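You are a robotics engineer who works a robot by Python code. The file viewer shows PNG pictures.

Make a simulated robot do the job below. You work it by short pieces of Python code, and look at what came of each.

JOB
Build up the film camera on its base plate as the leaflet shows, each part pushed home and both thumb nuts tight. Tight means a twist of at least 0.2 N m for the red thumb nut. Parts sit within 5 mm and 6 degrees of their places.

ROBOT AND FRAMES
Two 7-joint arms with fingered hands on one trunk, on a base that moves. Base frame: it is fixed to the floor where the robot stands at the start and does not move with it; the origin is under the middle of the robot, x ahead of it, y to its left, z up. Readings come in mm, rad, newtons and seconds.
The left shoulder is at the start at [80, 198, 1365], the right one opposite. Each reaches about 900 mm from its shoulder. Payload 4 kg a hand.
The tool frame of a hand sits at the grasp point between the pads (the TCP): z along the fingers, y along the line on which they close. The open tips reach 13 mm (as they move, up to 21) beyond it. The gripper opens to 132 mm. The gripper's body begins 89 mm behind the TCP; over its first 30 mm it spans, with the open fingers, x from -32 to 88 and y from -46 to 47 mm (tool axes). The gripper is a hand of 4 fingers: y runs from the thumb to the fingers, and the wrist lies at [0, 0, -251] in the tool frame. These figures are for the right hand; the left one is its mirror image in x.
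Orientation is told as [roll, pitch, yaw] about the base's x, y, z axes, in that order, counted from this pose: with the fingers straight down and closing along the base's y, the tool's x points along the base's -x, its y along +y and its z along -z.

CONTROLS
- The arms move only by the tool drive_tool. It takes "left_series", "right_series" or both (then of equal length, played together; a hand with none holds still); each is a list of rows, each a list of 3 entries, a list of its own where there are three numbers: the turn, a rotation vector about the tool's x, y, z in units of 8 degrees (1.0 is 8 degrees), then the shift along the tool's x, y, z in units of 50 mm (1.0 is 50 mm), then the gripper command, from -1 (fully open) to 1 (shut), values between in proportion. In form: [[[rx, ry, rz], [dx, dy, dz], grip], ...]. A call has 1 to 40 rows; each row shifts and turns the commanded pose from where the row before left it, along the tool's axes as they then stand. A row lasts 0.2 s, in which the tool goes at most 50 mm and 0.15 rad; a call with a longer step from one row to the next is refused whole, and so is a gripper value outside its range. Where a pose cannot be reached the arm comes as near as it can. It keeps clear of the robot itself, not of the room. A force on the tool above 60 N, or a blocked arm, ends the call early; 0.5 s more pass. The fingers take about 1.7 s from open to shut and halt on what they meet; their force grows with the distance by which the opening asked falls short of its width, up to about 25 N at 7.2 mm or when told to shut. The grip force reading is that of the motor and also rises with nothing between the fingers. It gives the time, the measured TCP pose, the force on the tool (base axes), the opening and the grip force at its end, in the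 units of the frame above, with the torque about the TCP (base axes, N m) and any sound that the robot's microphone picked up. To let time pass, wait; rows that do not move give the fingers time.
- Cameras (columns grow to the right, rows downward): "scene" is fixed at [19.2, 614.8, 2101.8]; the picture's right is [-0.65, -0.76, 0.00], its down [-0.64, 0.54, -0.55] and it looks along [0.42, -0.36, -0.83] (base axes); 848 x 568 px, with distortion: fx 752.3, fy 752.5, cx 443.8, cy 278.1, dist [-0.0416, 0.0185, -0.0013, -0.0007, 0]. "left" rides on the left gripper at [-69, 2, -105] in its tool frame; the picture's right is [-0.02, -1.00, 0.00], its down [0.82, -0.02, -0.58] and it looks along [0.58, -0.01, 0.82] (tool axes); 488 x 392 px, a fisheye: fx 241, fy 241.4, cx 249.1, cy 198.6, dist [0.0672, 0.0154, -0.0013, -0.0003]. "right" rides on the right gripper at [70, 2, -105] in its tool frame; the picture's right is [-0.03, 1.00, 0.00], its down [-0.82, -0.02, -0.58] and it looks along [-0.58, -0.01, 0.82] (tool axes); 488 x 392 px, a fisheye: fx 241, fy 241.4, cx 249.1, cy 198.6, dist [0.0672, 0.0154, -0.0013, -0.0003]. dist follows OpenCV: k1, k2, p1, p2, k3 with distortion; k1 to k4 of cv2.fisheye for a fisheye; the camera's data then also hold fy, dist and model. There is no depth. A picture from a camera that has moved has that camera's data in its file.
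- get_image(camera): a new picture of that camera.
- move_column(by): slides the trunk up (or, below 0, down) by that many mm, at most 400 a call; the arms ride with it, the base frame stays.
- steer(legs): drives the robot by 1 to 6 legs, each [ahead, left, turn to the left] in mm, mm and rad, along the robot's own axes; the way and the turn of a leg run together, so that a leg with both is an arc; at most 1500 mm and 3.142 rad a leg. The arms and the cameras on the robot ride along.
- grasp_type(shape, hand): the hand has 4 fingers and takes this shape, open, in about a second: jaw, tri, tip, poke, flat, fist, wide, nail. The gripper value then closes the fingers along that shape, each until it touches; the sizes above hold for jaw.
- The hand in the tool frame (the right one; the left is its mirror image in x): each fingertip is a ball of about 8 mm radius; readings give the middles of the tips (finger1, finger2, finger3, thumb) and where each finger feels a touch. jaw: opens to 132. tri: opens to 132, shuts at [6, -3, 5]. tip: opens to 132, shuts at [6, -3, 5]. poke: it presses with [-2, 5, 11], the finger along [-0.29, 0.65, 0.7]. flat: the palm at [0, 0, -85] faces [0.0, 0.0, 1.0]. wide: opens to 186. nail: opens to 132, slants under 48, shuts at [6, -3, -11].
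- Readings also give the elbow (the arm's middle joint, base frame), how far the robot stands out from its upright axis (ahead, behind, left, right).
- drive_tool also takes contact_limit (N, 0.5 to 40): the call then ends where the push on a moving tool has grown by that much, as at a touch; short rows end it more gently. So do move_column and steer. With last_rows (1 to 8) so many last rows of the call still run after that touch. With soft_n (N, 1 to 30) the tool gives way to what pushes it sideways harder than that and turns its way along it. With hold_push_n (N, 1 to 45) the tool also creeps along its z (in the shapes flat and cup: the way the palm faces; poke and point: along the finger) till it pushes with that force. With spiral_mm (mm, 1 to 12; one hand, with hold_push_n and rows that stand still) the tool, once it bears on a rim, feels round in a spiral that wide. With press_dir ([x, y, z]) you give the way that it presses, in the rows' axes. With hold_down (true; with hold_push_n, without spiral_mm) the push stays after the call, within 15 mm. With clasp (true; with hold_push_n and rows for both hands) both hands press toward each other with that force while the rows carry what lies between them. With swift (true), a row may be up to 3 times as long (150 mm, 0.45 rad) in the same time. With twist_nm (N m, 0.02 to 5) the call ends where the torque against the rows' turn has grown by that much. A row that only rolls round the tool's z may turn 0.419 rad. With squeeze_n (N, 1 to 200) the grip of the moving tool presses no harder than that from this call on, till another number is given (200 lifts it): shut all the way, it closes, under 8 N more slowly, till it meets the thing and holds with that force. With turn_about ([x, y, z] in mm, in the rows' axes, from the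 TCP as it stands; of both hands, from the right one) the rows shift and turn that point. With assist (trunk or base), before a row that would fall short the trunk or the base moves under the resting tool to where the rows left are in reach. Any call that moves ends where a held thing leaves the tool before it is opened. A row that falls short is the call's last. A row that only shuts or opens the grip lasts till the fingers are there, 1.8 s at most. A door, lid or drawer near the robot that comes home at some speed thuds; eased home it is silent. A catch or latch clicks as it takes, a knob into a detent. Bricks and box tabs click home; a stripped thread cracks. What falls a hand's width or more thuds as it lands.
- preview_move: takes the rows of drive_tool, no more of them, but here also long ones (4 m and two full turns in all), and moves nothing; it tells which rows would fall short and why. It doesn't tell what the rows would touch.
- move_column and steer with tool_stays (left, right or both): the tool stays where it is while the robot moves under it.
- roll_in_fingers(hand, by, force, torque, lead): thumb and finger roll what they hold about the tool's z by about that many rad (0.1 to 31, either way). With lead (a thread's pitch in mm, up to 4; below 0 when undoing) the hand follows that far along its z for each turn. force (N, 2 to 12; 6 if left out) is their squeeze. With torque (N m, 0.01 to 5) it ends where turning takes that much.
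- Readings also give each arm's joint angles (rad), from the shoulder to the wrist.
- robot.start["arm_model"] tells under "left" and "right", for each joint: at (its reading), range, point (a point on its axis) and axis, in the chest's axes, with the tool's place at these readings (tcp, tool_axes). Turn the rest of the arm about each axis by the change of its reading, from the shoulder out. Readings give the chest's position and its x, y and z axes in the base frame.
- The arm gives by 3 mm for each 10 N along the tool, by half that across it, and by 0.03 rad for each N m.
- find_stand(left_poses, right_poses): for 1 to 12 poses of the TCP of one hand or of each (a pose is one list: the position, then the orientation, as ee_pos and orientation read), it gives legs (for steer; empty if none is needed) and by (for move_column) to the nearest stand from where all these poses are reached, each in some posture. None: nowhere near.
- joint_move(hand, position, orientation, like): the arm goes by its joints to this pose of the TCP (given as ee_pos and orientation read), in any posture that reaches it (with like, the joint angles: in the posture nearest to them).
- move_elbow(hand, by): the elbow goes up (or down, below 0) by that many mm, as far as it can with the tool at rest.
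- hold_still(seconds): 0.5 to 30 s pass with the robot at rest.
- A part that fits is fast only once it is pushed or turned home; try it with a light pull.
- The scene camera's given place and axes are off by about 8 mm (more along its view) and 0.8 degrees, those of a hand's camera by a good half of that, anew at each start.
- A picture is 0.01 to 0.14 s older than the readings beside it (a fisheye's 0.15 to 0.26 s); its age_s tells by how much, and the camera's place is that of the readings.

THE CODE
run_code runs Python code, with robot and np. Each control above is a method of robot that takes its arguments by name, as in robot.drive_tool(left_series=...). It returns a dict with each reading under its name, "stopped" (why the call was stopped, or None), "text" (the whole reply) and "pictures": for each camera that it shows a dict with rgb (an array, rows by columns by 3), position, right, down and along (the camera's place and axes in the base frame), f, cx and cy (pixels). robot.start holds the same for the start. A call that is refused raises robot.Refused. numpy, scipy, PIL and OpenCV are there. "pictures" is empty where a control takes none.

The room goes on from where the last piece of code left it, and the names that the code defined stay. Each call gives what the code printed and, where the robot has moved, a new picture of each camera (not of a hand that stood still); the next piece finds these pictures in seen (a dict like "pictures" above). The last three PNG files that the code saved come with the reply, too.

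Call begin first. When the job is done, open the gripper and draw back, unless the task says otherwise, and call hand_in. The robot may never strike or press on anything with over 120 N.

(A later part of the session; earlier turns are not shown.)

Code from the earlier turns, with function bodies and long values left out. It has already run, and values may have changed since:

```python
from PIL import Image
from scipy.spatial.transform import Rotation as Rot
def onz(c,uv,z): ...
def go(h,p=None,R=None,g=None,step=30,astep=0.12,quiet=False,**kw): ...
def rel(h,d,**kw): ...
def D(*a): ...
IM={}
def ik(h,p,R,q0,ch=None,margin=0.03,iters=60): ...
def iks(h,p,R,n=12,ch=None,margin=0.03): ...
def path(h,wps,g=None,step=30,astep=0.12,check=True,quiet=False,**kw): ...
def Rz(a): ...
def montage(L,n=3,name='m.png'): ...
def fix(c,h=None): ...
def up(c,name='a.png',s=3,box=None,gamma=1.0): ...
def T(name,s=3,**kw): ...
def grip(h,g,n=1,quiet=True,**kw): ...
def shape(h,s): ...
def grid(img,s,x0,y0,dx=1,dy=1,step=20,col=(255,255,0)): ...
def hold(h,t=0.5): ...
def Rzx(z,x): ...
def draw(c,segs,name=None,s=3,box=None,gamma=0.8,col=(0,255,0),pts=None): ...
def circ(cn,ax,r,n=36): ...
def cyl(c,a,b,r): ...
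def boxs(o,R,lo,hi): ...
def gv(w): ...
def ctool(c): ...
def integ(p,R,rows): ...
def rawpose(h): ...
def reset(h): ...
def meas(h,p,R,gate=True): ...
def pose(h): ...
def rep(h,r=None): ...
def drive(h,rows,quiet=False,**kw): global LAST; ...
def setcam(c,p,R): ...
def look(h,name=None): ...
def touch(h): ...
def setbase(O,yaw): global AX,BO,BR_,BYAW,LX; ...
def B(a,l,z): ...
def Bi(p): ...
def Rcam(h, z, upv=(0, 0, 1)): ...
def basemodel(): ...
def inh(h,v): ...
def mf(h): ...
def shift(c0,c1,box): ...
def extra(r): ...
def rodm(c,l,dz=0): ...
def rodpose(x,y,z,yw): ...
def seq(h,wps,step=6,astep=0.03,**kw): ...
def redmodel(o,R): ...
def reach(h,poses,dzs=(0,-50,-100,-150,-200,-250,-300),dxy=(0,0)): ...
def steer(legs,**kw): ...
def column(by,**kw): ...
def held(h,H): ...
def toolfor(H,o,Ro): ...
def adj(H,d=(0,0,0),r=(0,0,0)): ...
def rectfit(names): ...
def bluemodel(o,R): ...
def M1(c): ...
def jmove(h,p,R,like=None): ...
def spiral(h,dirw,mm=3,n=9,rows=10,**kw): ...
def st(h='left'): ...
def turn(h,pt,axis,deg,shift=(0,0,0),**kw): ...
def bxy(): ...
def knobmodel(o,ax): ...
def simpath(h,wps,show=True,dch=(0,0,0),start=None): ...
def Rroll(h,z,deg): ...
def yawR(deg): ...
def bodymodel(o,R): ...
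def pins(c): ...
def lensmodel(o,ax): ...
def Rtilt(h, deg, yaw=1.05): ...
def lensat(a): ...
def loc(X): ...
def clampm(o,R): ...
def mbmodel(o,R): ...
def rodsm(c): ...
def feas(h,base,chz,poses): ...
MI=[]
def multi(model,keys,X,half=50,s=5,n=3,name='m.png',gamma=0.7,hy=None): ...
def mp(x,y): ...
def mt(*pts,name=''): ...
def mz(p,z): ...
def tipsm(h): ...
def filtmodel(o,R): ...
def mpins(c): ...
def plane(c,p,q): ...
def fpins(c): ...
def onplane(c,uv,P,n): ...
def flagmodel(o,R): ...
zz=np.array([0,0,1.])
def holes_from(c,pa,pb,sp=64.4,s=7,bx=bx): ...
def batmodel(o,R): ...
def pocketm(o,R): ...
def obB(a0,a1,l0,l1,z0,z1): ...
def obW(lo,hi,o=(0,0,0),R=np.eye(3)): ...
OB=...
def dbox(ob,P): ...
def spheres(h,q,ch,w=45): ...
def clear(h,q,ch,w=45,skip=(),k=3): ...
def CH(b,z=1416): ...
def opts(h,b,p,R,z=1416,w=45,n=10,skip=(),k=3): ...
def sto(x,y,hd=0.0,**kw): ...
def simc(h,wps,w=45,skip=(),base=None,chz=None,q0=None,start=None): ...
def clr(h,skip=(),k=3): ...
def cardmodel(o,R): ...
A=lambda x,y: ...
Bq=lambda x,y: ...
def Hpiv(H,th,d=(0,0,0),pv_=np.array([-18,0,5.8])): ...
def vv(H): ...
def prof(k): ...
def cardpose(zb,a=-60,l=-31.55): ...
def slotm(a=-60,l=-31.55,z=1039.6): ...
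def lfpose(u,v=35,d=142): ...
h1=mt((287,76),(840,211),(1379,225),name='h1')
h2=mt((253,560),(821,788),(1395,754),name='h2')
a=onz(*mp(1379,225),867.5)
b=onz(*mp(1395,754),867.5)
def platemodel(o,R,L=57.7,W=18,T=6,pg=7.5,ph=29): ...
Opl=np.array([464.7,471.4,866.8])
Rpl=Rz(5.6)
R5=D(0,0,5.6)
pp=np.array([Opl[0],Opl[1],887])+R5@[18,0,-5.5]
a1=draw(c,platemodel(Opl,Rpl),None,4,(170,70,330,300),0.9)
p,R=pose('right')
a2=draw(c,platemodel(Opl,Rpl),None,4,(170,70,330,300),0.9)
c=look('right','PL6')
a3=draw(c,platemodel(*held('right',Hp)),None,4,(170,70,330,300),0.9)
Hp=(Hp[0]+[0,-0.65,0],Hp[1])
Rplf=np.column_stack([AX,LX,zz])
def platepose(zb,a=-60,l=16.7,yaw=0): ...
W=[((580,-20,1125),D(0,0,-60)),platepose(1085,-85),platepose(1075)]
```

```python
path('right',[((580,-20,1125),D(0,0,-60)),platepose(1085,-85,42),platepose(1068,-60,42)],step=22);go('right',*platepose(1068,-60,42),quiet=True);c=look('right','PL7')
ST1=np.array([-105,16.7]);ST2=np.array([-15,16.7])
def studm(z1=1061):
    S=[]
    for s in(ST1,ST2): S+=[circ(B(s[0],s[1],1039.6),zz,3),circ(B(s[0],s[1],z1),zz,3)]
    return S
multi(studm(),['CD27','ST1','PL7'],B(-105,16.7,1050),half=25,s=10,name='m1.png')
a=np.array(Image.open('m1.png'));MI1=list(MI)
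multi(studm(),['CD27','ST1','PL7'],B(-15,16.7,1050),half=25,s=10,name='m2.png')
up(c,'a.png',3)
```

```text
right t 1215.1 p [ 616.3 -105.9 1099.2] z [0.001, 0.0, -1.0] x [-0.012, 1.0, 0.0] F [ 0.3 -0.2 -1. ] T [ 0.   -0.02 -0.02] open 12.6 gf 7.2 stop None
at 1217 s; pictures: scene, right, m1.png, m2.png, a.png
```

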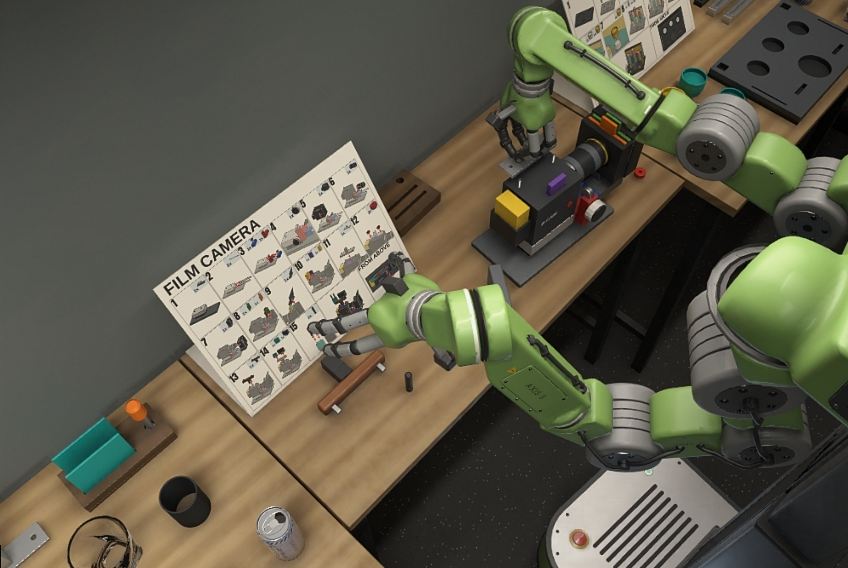

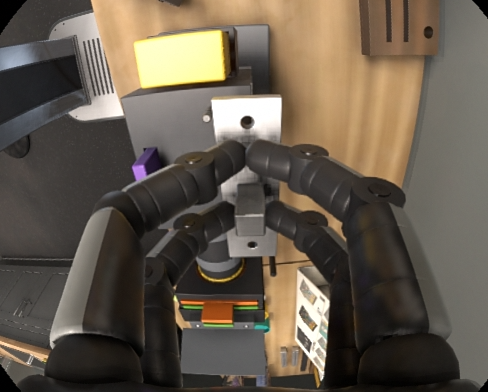

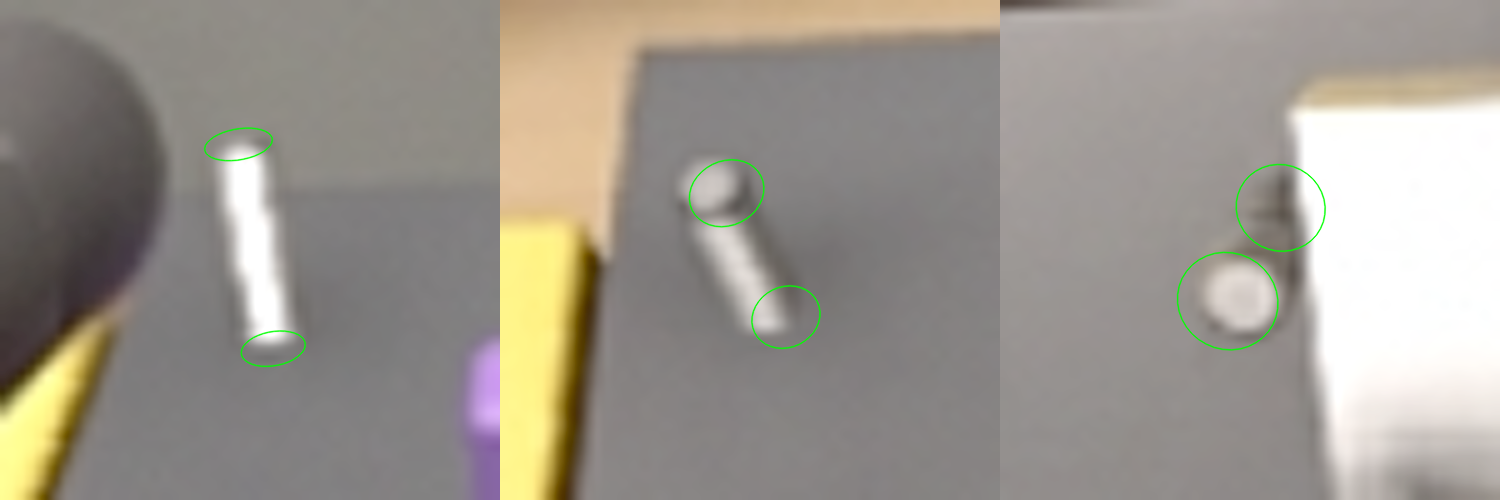

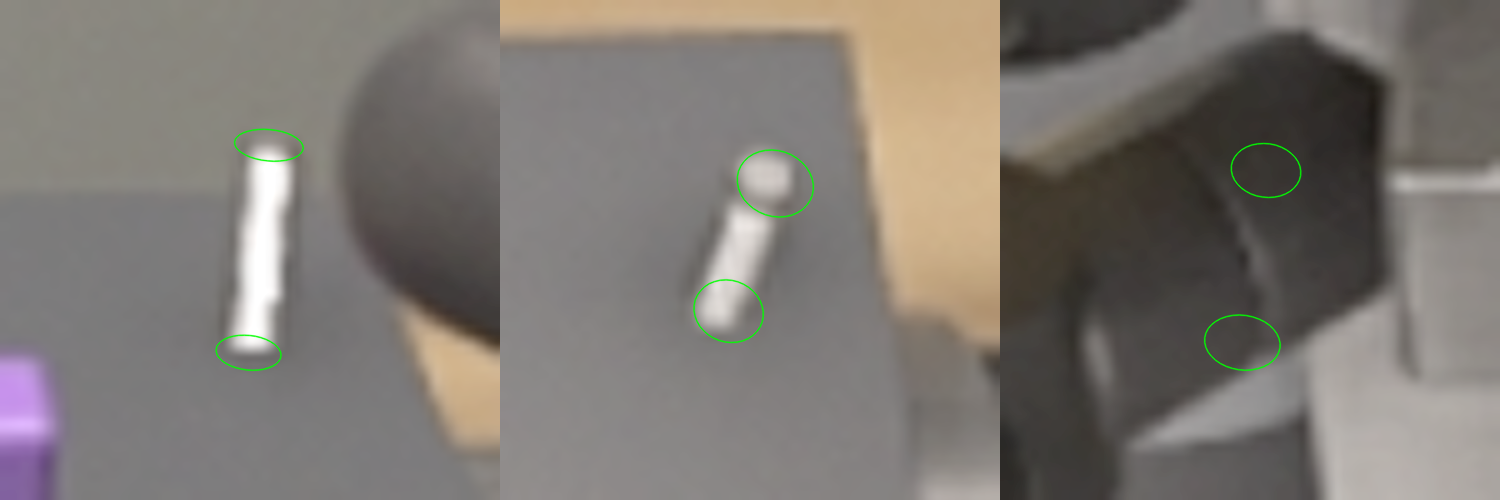

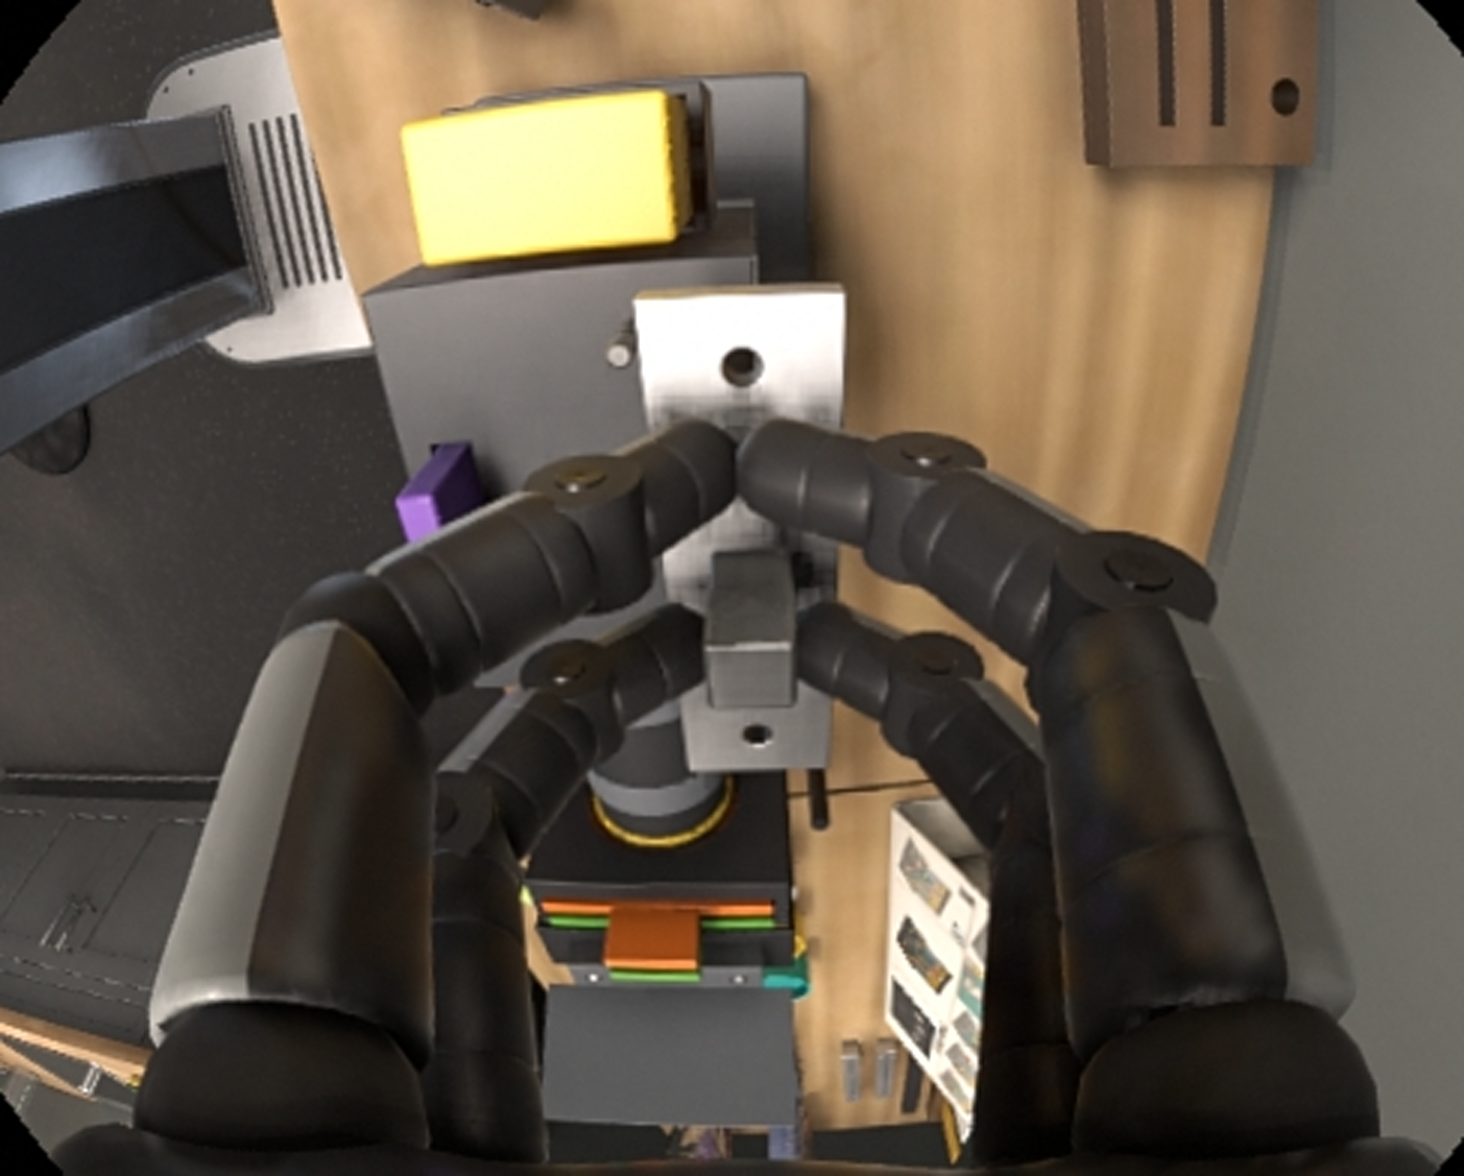

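```python
ST1=np.array([-105.2,17.4]);ST2=np.array([-15.2,17.4])
path('right',[platepose(1067,-60.2,17.4),platepose(1063.5,-60.2,17.4)],step=10);go('right',*platepose(1063.5,-60.2,17.4),quiet=True);c=look('right','PL8')
def plshow(c):
    o,Ro=held('right',Hp);print(Bi(o)-[0,0,6],np.round(np.degrees(Rot.from_matrix(Rplf.T@Ro).as_rotvec()),2))
    M=platemodel(o,Ro)+studm()+[circ(o+Ro@[s*45.2,0,-6],Ro[:,2],3.6) for s in(-1,1)]
    montage([draw(c,m,None,12,b,0.9) for m in([],M) for b in[(222,100,272,145),(228,222,278,267)]],2)
plshow(c)
```

```text
right t 1220.1 p [ 591.6 -106.9 1095.8] z [0.003, -0.003, -1.0] x [-0.015, 1.0, -0.003] F [ 0.7 -0.5 -1.3] T [ 0.06  0.01 -0.04] open 12.6 gf 7.5 stop None
[ -59.56   17.42 1063.41] [ 0.02 -0.03  0.04]
at 1221 s; pictures: scene, right, m.png
```

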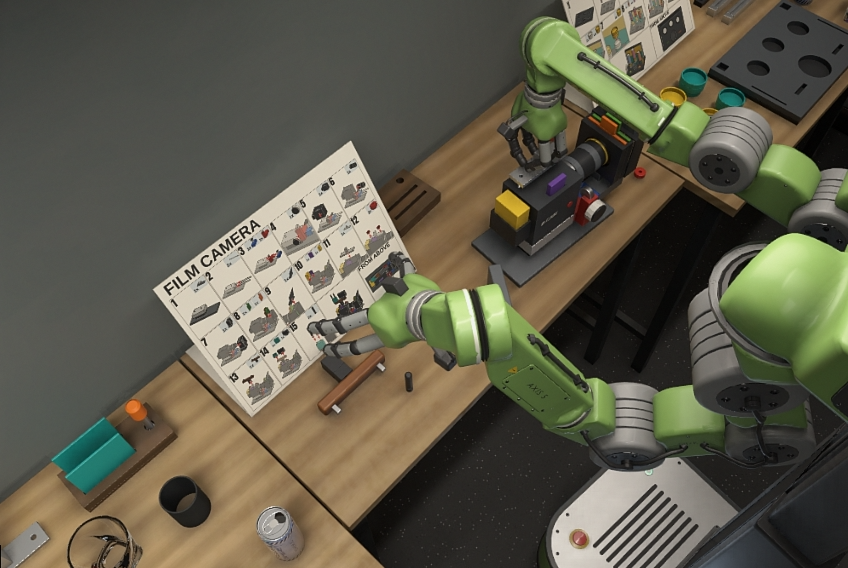

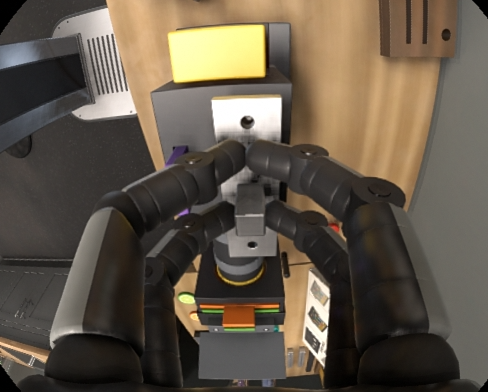

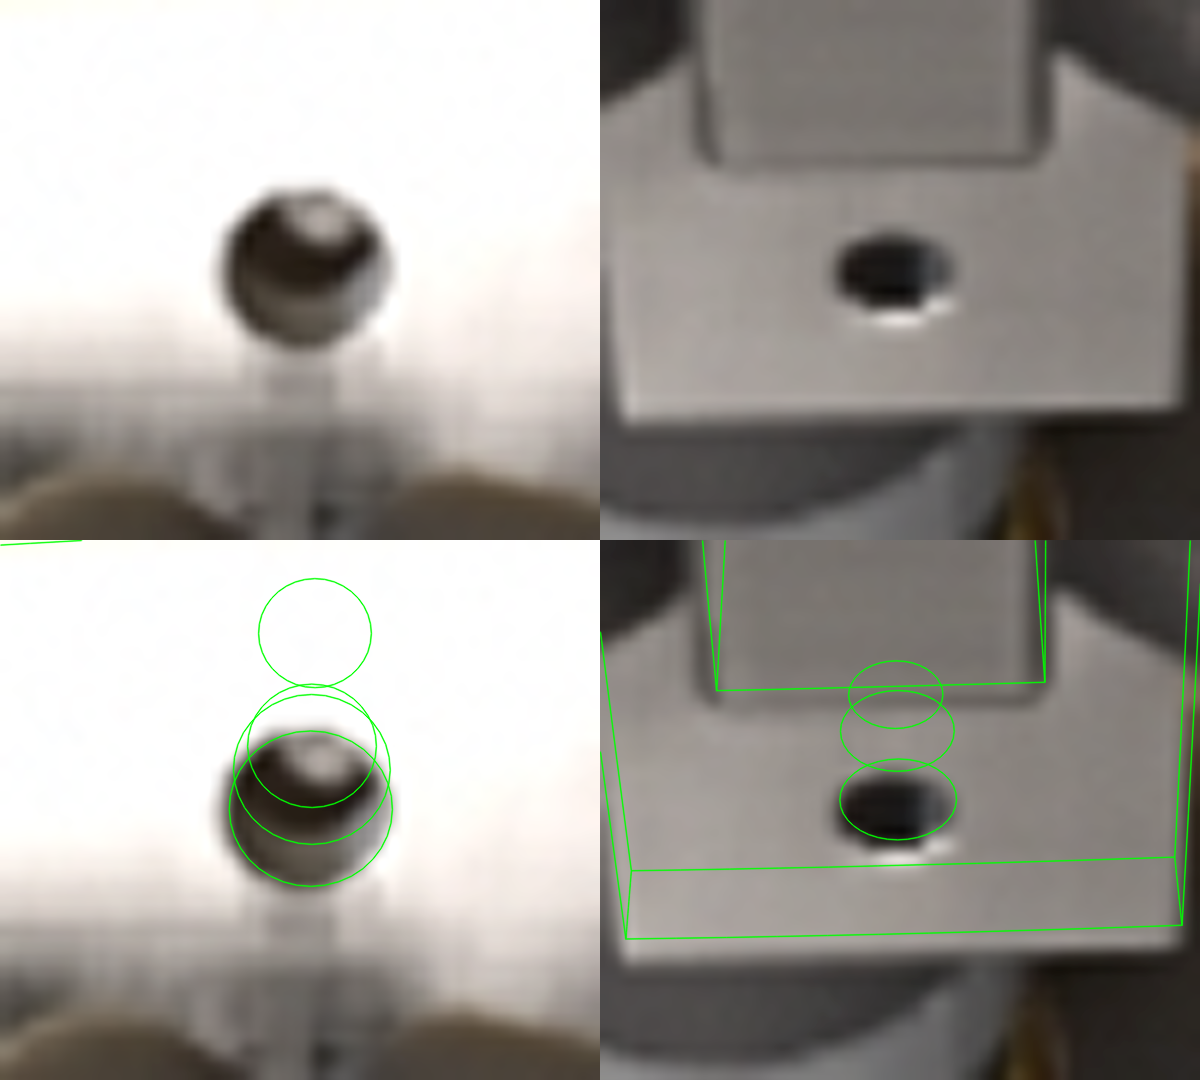

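```python
pa,pl_=-60.4,18.0
go('right',*platepose(1063,pa,pl_),quiet=True)
go('right',*platepose(1052,pa,pl_),step=1.5,contact_limit=2.5);mf('right');c=look('right','PL9');plshow(c)
```

```text
right t 1226.0 p [ 591.9 -106.4 1084.1] z [0.003, -0.003, -1.0] x [-0.014, 1.0, -0.003] F [-0.4 -0.2 -1.2] T [-0.02  0.01  0.  ] open 12.7 gf 6.7 stop None
meanF [-0.18  0.33 -1.24] T [0.01 0.02 0.  ] B [ -78.5   18.  1084.1]
[ -60.29   17.78 1051.85] [ 0.02 -0.01  0.04]
at 1227 s; pictures: scene, right, m.png
```

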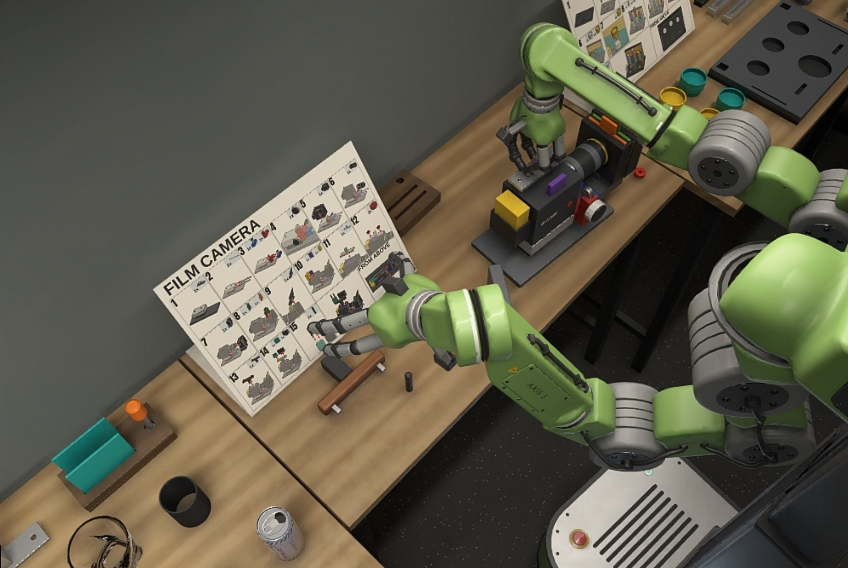

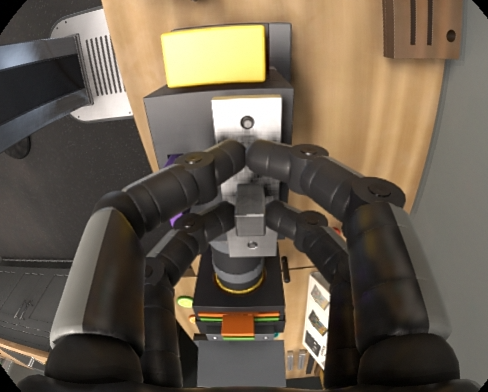

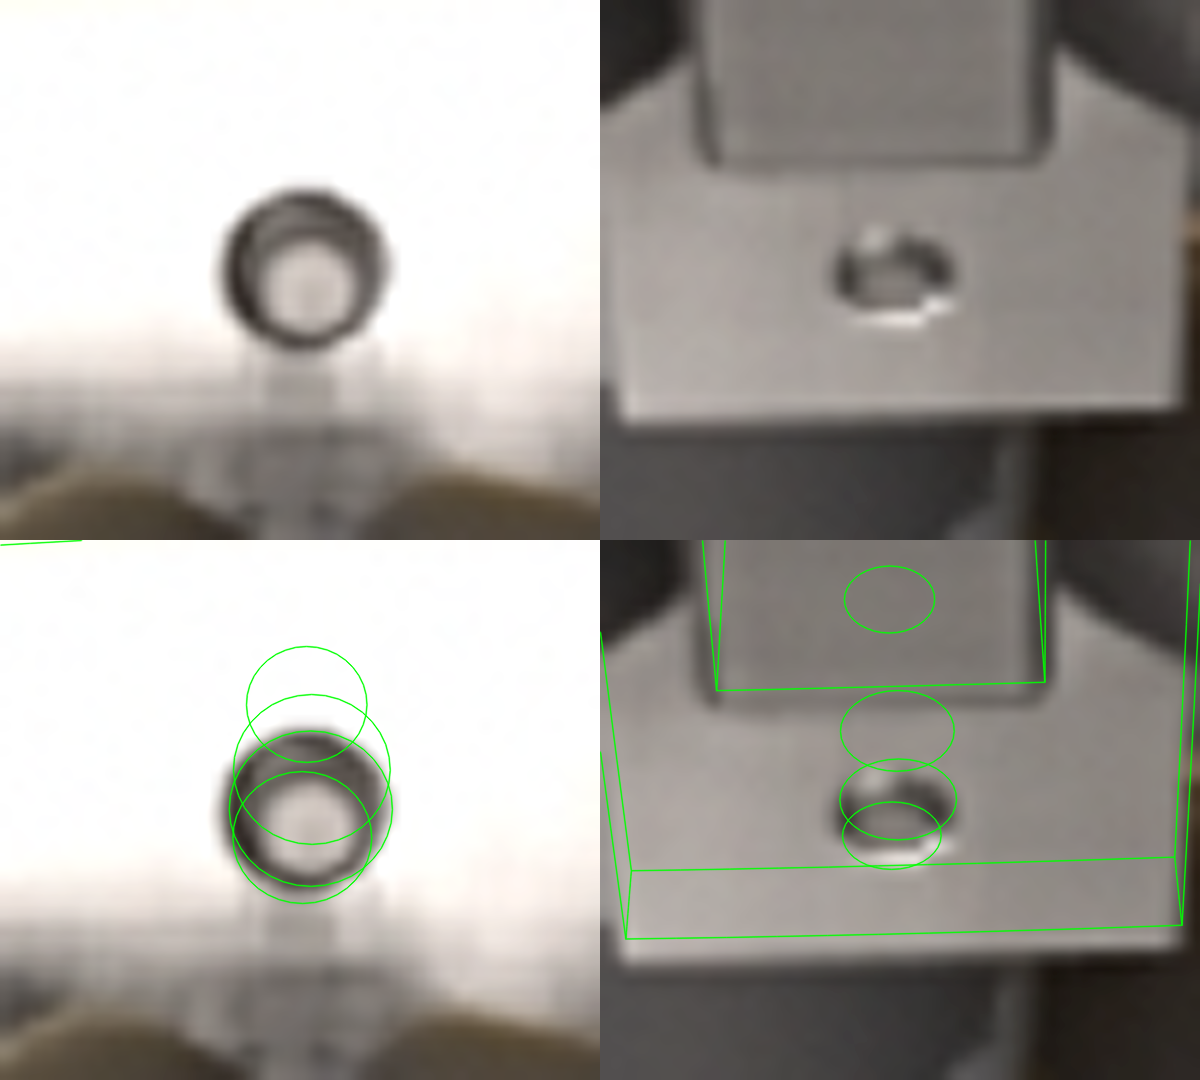

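```python
go('right',*platepose(1036,pa,pl_),step=2,contact_limit=3);mf('right');o,Ro=held('right',Hp);print(Bi(o)-[0,0,6])
go('right',*platepose(1035,pa,pl_),step=1,contact_limit=5);mf('right');o,Ro=held('right',Hp);print(Bi(o)-[0,0,6],touch('right'))
c=look('right','PL10');plshow(c)
grip('right',gv(30),2,squeeze_n=200);rel('right',[0,0,40],step=10);c=look('right','PL11')
Oplf=B(-60.3,17.8,1045.6)
draw(c,platemodel(Oplf,Rplf)+studm(),'a.png',5,(170,60,330,260),0.9)
OB['tplate']=obB(-118,-2,0,36,1040,1046);OB['peg']=obB(-68,-52,10,26,1046,1075)
```

```text
right t 1231.8 p [ 592.  -107.2 1071.6] z [0.003, -0.005, -1.0] x [-0.016, 1.0, -0.005] F [-0.1  0.4  0. ] T [-0.03 -0.04 -0.01] open 12.8 gf 6.9 stop stopped in row 8 (right hand): the force on the tool changed by as much as was asked; the commanded pose now lies on the row's line, as far along as the tool got
meanF [0.36 0.13 0.44] T [-0.02 -0.02 -0.02] B [ -77.8   18.1 1071.6]
[ -59.57   18.06 1039.33]
right t 1233.9 p [ 592.1 -105.7 1071.6] z [0.003, -0.005, -1.0] x [-0.016, 1.0, -0.005] F [-0.5  1.1  1.8] T [ 0.   -0.03 -0.02] open 12.9 gf 6.7 stop stopped in row 5 (right hand): the force on the tool changed by as much as was asked; the commanded pose now lies on the row's line, as far along as the tool got
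meanF [ 1.2  -0.33  1.81] T [-0.07 -0.01  0.03] B [ -79.3   18.3 1071.6]
[ -61.06   18.19 1039.32] {'right_touch': [None, [-18.6, 7.1, 4.0], [-18.0, -9.1, 4.4], None]}
[ -59.95   17.41 1039.9 ] [ 0.09 -0.16  0.13]
right t 1238.4 p [ 591.9 -106.1 1112. ] z [0.003, -0.005, -1.0] x [-0.016, 1.0, -0.005] F [ 0.7 -0.3  0.1] T [ 0.02 -0.01  0.  ] open 29.3 gf 0.1 stop None
at 1239 s; pictures: scene, right, m.png, a.png
```

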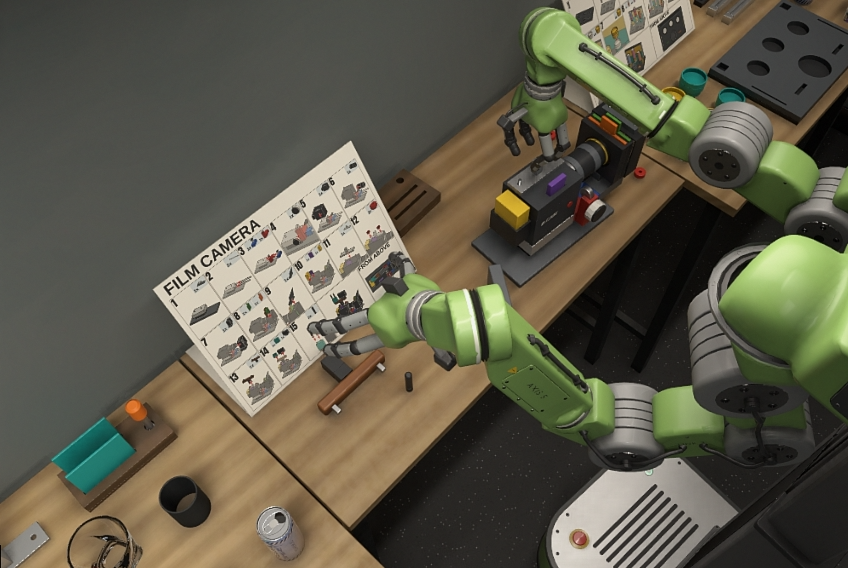

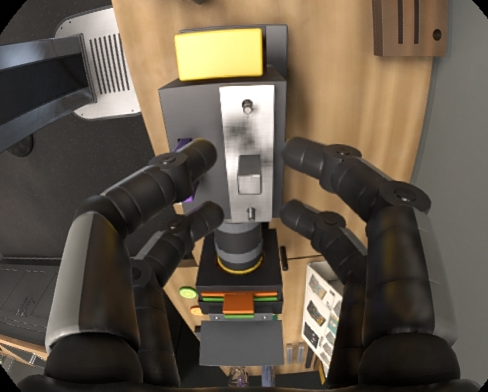

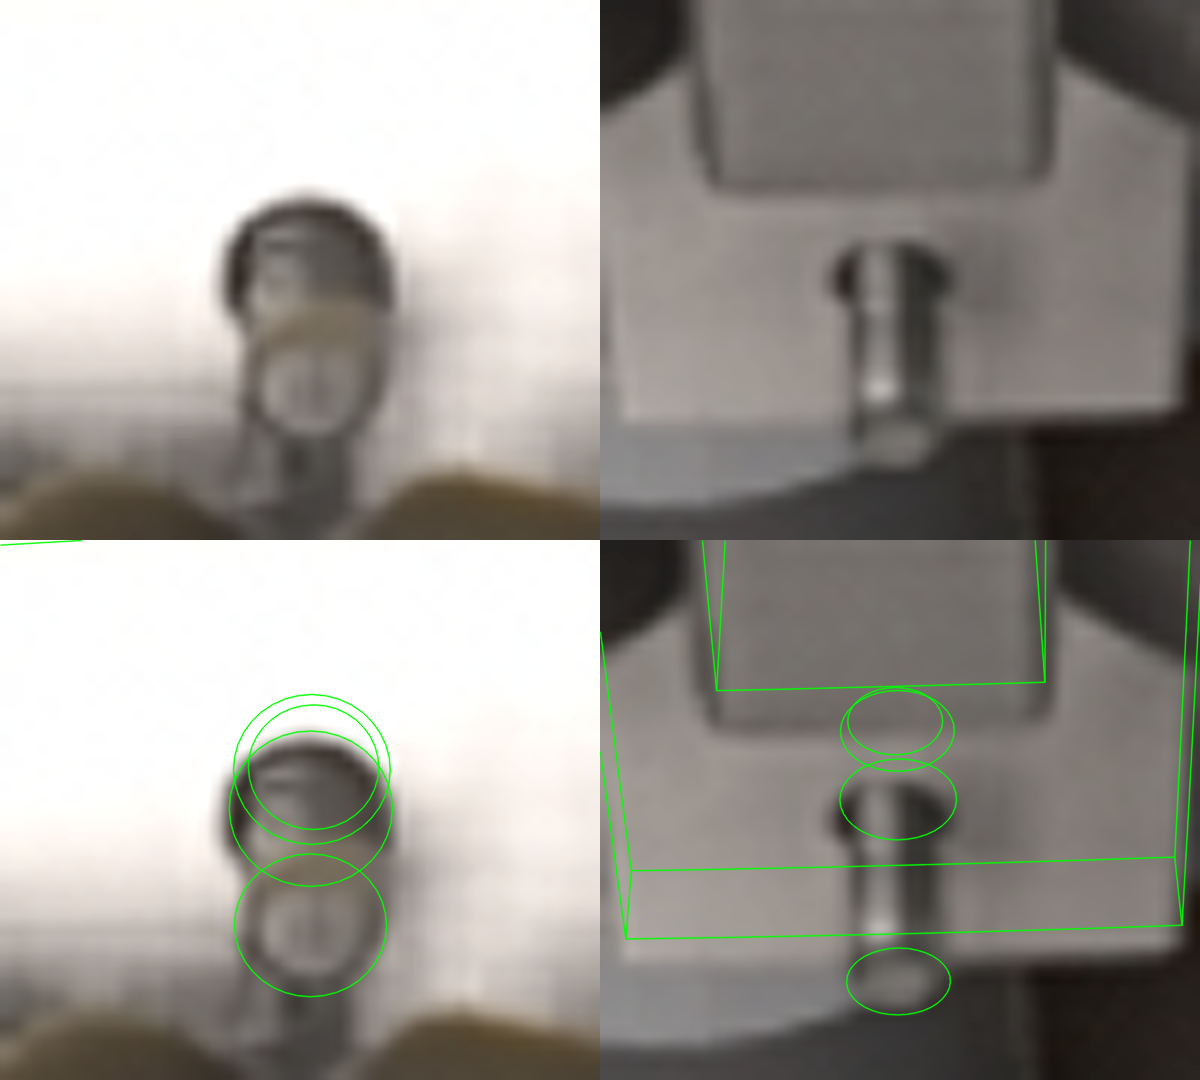

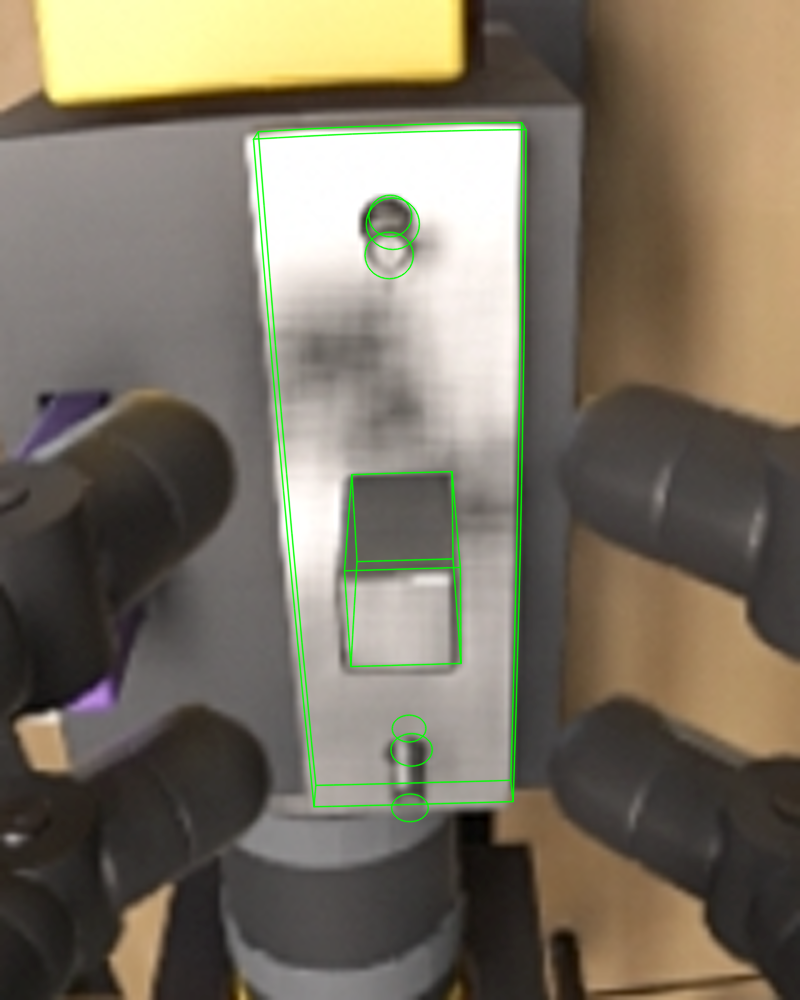

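```python
N1=np.array([743.8,-346.3,870.]);N2=np.array([540.7,-413.7,870.])
for b in[(150,60),(170,120),(170,170)]:
    for yaw in(-110,):
        R=D(0,0,yaw);opts('right',b,N1+R@[18,0,-5],R,w=40,skip=('table','nut1'))
print('nut2')
for b in[(0,-100),(0,-330),(60,-330)]:
    for yaw,xs in((0,18),(40,18),(60,18),(90,18),(-160,18),(0,-18)):
        R=D(0,0,yaw);print(yaw,xs,end='');Q=[q for q in iks('right',N2+R@[xs,0,-5],R,5,CH(b),0.06) if q[5]<0]
        print(b,[(np.round(q[6],1),clear('right',q,CH(b),40,('table','nut2'),2)) for q in Q[:1]])
print(Bi(N2))
multi([circ(N2+[0,0,4],zz,12)],['FL1','FL3','FL5','F10','Y4','CD1'],N2,half=50,s=5)
```

```text
right (150, 60) [ 0.35  0.66  0.36  0.33  0.48 -1.62  0.48] [(-3, 'flag', 'fore'), (34, 'tabs', 'fore'), (49, 'mb', 'fore')]
   right (150, 60) [ 0.35  0.76 -0.02  0.72  0.54 -1.76  0.54] [(-10, 'flag', 'fore'), (19, 'tabs', 'fore'), (38, 'mb', 'fore')]
   right (150, 60) [ 0.35  0.69  0.47  0.11  0.44 -1.5   0.43] [(4, 'flag', 'fore'), (48, 'tabs', 'fore'), (51, 'bp', 'f-18')]
   right (170, 120) [ 0.47  0.72  0.3   0.31  0.47 -1.59  0.36] [(7, 'flag', 'fore'), (43, 'tabs', 'fore'), (51, 'bp', 'f-18')]
   right (170, 120) [ 0.47  0.72  0.3   0.3   0.47 -1.59  0.35] [(7, 'flag', 'fore'), (44, 'tabs', 'fore'), (51, 'bp', 'f-18')]
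   right (170, 120) [ 0.47  0.75  0.12  0.53  0.51 -1.68  0.39] [(3, 'flag', 'fore'), (34, 'tabs', 'fore'), (45, 'mb', 'fore')]
   right (170, 170) none
nut2
0 18(0, -100) [(np.float64(-1.2), [(-20, 'bp2', 'f-18'), (-14, 'flag', 'wrist')])]
40 18(0, -100) [(np.float64(-1.9), [(-2, 'bp', 'f-18tip'), (-2, 'flag', 'wrist')])]
60 18(0, -100) [(np.float64(-2.2), [(2, 'flag', 'wrist'), (3, 'flag', 'fore')])]
90 18(0, -100) [(np.float64(-2.7), [(0, 'flag', 'fore'), (5, 'flag', 'wrist')])]
-160 18(0, -100) [(np.float64(1.5), [(-36, 'bp2', 'f+18'), (-21, 'flag', 'fore')])]
0 -18(0, -100) [(np.float64(-1.2), [(-28, 'bp2', 'f-18'), (-21, 'flag', 'fore')])]
0 18(0, -330) [(np.float64(-0.7), [(-20, 'bp2', 'f-18'), (-14, 'flag', 'wrist')])]
40 18(0, -330) [(np.float64(-1.4), [(-2, 'bp', 'f-18tip'), (-2, 'flag', 'wrist')])]
60 18(0, -330) [(np.float64(-1.7), [(2, 'flag', 'wrist'), (4, 'flag', 'fore')])]
90 18(0, -330) [(np.float64(-2.3), [(5, 'flag', 'wrist'), (6, 'flag', 'fore')])]
-160 18(0, -330) [(np.float64(2.0), [(-36, 'bp2', 'f+18'), (-19, 'flag', 'wrist')])]
0 -18(0, -330) [(np.float64(-0.7), [(-28, 'bp2', 'f-18'), (-20, 'bp2', 'f+18')])]
0 18(60, -330) [(np.float64(-0.6), [(-20, 'bp2', 'f-18'), (-14, 'flag', 'wrist')])]
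40 18(60, -330) [(np.float64(-1.3), [(-2, 'bp', 'f-18tip'), (-2, 'flag', 'wrist')])]
60 18(60, -330) [(np.float64(-1.7), [(2, 'flag', 'wrist'), (4, 'flag', 'fore')])]
90 18(60, -330) [(np.float64(-2.2), [(5, 'flag', 'wrist'), (6, 'flag', 'fore')])]
-160 18(60, -330) [(np.float64(2.0), [(-36, 'bp2', 'f+18'), (-19, 'flag', 'wrist')])]
0 -18(60, -330) [(np.float64(-0.6), [(-28, 'bp2', 'f-18'), (-20, 'bp2', 'f+18')])]
[227.73 -38.78 870.  ]
at 1239 s; pictures: m.png
```

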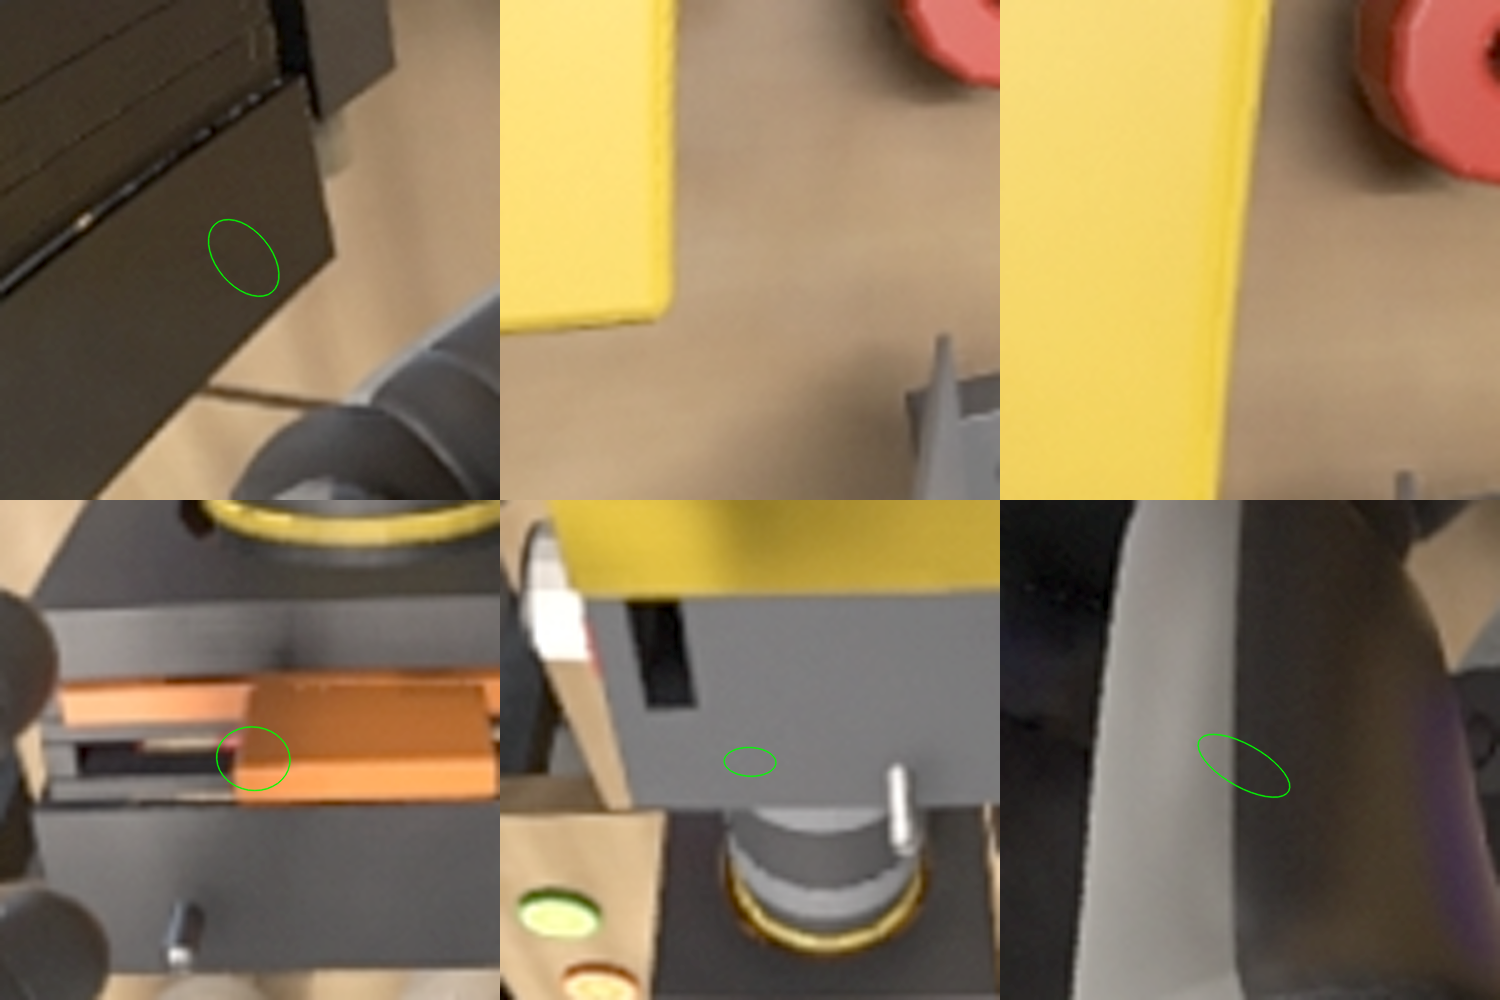

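```python
OB['bp']=obB(-172,120,-70,70,860,875);OB['bp2']=obB(-125,100,-45,45,860,932);OB['rods']=obB(100,200,-40,40,895,920)
def leanR(az,tilt,xs):
    # hand leans (wrist side) toward azimuth az; the gripping pair is the one on that side. xs=+1: near pair, -1: far pair
    u=np.array([np.cos(np.radians(az)),np.sin(np.radians(az)),0]);t=np.radians(tilt)
    z=-(u*np.sin(t)+zz*np.cos(t));x=xs*(u*np.cos(t)-zz*np.sin(t));return Rzx(z,x)
def search(P,bases,azs,tilts,w,skip,h='right'):
    out=[]
    for b in bases:
        for az in azs:
            for t in tilts:
                for xs in(1,-1):
                    R=leanR(az,t,xs);p=P-R@[xs*18,0,5];ch=CH(b)
                    for q7 in(-2,0,2):
                        q,e_,a=ik(h,p,R,np.array([0,0.3,0.6,0.7,0.5,-1.8,q7]),ch,0.1)
                        if e_<1 and a<0.01 and q[5]<-0.4: out.append((clear(h,q,ch,w,skip,2),b,az,t,xs,np.round(q,1).tolist()));break
    out.sort(key=lambda o:-o[0][0][0])
    for o in out[:8]: print(o)
search(N1,[(150,20),(150,-60),(160,90)],[45,70,90],[10,20],36,('table','nut1'))
print()
search(N2,[(0,-330),(-20,-200)],[180,205,230,255,270],[15,30,45],36,('table','nut2'))
```

```text
([(37, 'flag', 'fore'), (46, 'mb', 'f-18')], (160, 90), 70, 20, 1, [0.3, 0.7, 0.3, 0.3, 0.1, -1.6, 0.6])
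([(35, 'flag', 'fore'), (46, 'mb', 'f+18')], (160, 90), 70, 20, -1, [0.3, 0.7, 0.2, 0.4, 0.1, -1.7, -2.5])
([(32, 'flag', 'fore'), (39, 'tabs', 'fore')], (160, 90), 90, 20, 1, [0.3, 0.5, 0.5, 0.5, 0.1, -1.6, 0.2])
([(25, 'stud2', 'fore'), (26, 'card', 'fore')], (160, 90), 90, 20, -1, [0.3, 0.7, -0.2, 1.0, 0.2, -1.7, -2.9])
([(24, 'flag', 'fore'), (39, 'tabs', 'fore')], (150, 20), 70, 20, 1, [0.2, 0.6, 0.4, 0.3, 0.2, -1.7, 0.7])
([(22, 'flag', 'fore'), (33, 'tabs', 'fore')], (150, 20), 70, 20, -1, [0.2, 0.6, 0.3, 0.5, 0.2, -1.7, -2.4])
([(19, 'flag', 'fore'), (28, 'tabs', 'fore')], (150, 20), 90, 20, 1, [0.2, 0.4, 0.5, 0.5, 0.1, -1.6, 0.4])
([(17, 'flag', 'fore'), (22, 'tabs', 'fore')], (150, 20), 90, 20, -1, [0.2, 0.5, 0.4, 0.6, 0.2, -1.7, -2.8])

([(2, 'rods', 'f+18tip'), (15, 'cups', 'f-18')], (0, -330), 255, 45, -1, [0.1, -0.1, 1.1, 0.2, 1.3, -1.5, 0.3])
([(2, 'rods', 'f+18tip'), (15, 'cups', 'f-18')], (-20, -200), 255, 45, -1, [0.4, 0.2, 0.9, 0.2, 1.3, -1.7, 0.2])
([(1, 'rods', 'f-18tip'), (7, 'rods', 'f-18')], (0, -330), 255, 30, 1, [-0.0, -0.0, 0.7, 0.9, 1.0, -1.7, -2.4])
([(1, 'rods', 'f+18tip'), (7, 'rods', 'f+18')], (0, -330), 255, 30, -1, [-0.0, -0.1, 1.2, 0.2, 1.0, -1.5, 0.5])
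([(1, 'rods', 'f-18tip'), (7, 'rods', 'f-18')], (-20, -200), 255, 30, 1, [0.3, 0.1, 0.6, 0.7, 1.1, -1.8, -2.6])
([(1, 'rods', 'f+18tip'), (7, 'rods', 'f+18')], (-20, -200), 255, 30, -1, [0.3, 0.1, 1.1, 0.2, 1.0, -1.6, 0.3])
([(-1, 'rods', 'f-18tip'), (1, 'rods', 'f-18')], (0, -330), 230, 30, 1, [-0.1, -0.2, 0.7, 1.1, 0.8, -1.5, -2.0])
([(-1, 'rods', 'f+18tip'), (1, 'rods', 'f+18')], (0, -330), 230, 30, -1, [-0.1, -0.3, 0.9, 0.9, 0.8, -1.4, 1.1])
at 1239 s; pictures: none, as the robot has not moved
```

```python
go('right',(520,-140,1130),D(0,0,-100),g=gv(38),quiet=True)
sto(160,85);clr('left');clr('right')
Rn=leanR(70,20,1);pn=N1-Rn@[18,0,5];print(pn)
W=[((725,-150,1100),Rn),(pn+[-5,30,150],Rn),(pn+[0,0,50],Rn)];simc('right',W+[(pn,Rn)],38,('table','nut1'))
```

```text
base [166.4, 80.4, -0.006] chest [168.8, 84.6, 1407.5] stop None
left t 1242.9 p [ 645.   494.1 1241.3] z [0.75, 0.092, -0.655] x [0.651, 0.076, 0.755] F [0.5 0.2 0. ] T [-0.01  0.    0.02] open 130.6 gf 0.0 stop None
right t 1242.9 p [ 691.2    6.6 1129.4] z [-0.004, -0.003, -1.0] x [0.174, 0.985, -0.004] F [-0.5 -0.7  0.4] T [-0.02 -0.01  0.02] open 37.1 gf 0.0 stop None
left [ 0.74 -0.46  1.34  1.66  1.23 -2.19 -1.15] [(152, 'wall', 'f+18tip'), (165, 'wall', 'f+18'), (168, 'leaf', 'f+18tip')]
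right [-0.27  0.02  1.66  0.31  1.09 -2.63  1.52] [(93, 'bat', 'f-18tip'), (103, 'body', 'f-18tip'), (103, 'tplate', 'f-18tip')]
[ 738.6  -360.59  880.85]
[-0.09  0.24  1.31  0.34  0.8  -2.7   1.45] err 0.0 m6 2.66 [(69, 'wall', 'fore'), (69, 'wall', 'wrist'), (82, 'peg', 'f-18tip')]
[ 0.25  0.37  0.82  0.64  0.51 -2.35  0.87] err 0.0 m6 2.35 [(39, 'flag', 'f-18'), (48, 'mb', 'f-18'), (55, 'mb', 'f+18')]
[ 0.31  0.51  0.48  0.6   0.29 -1.95  0.67] err 0.0 m6 1.95 [(40, 'flag', 'f-18'), (42, 'mb', 'f-18'), (45, 'flag', 'fore')]
[ 0.3   0.6   0.31  0.52  0.19 -1.75  0.63] err 0.0 m6 1.75 [(33, 'flag', 'fore'), (37, 'stud2', 'fore'), (39, 'tabs', 'fore')]
at 1243 s; pictures: scene, right, left
```

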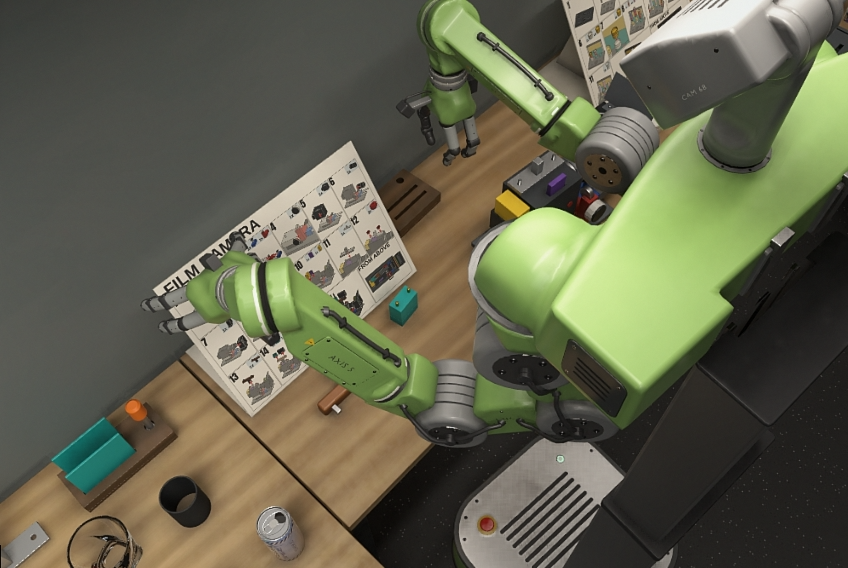

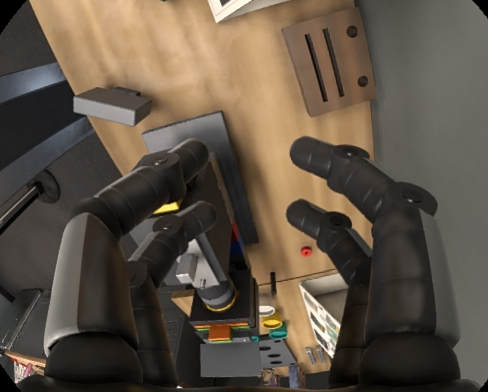

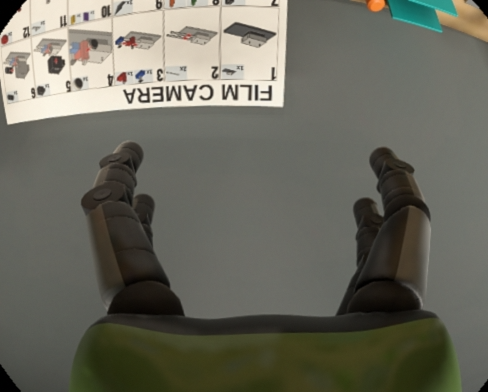

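```python
path('right',W[:2],quiet=True);clr('right');look('right','NU1')
path('right',[(pn+[0,0,35],Rn)],step=20);go('right',pn+[0,0,35],Rn,quiet=True);clr('right',('table','nut1'));look('right','NU2')
def nutmodel(o,R,r=12,h=13,hc=3.5,rc=8.5):  # o = centre of the top face
    z=R[:,2];return [circ(o,z,r),circ(o,z,3),circ(o-z*(h-hc),z,r),circ(o-z*h,z,rc)]
On=np.array([743.8,-346.3,874])
multi(nutmodel(On,np.eye(3)),['NU1','NU2','CD1','CD8','Y1','CD7'],On,half=32,s=8)
```

```text
right [ 0.26  0.34  0.95  0.48  0.45 -2.24  0.82] [(38, 'flag', 'f-18'), (47, 'mb', 'f-18'), (53, 'mb', 'f+18')]
right t 1248.9 p [ 738.7 -360.8  915.3] z [-0.117, -0.32, -0.94] x [0.321, 0.884, -0.341] F [-0.3  0.3 -0.2] T [0.01 0.   0.03] open 37.1 gf 0.0 stop None
right [ 0.3   0.52  0.55  0.42  0.22 -1.81  0.64] [(41, 'flag', 'fore'), (45, 'mb', 'f-18'), (51, 'ant1', 'f-18tip')]
at 1250 s; pictures: scene, right, m.png
```

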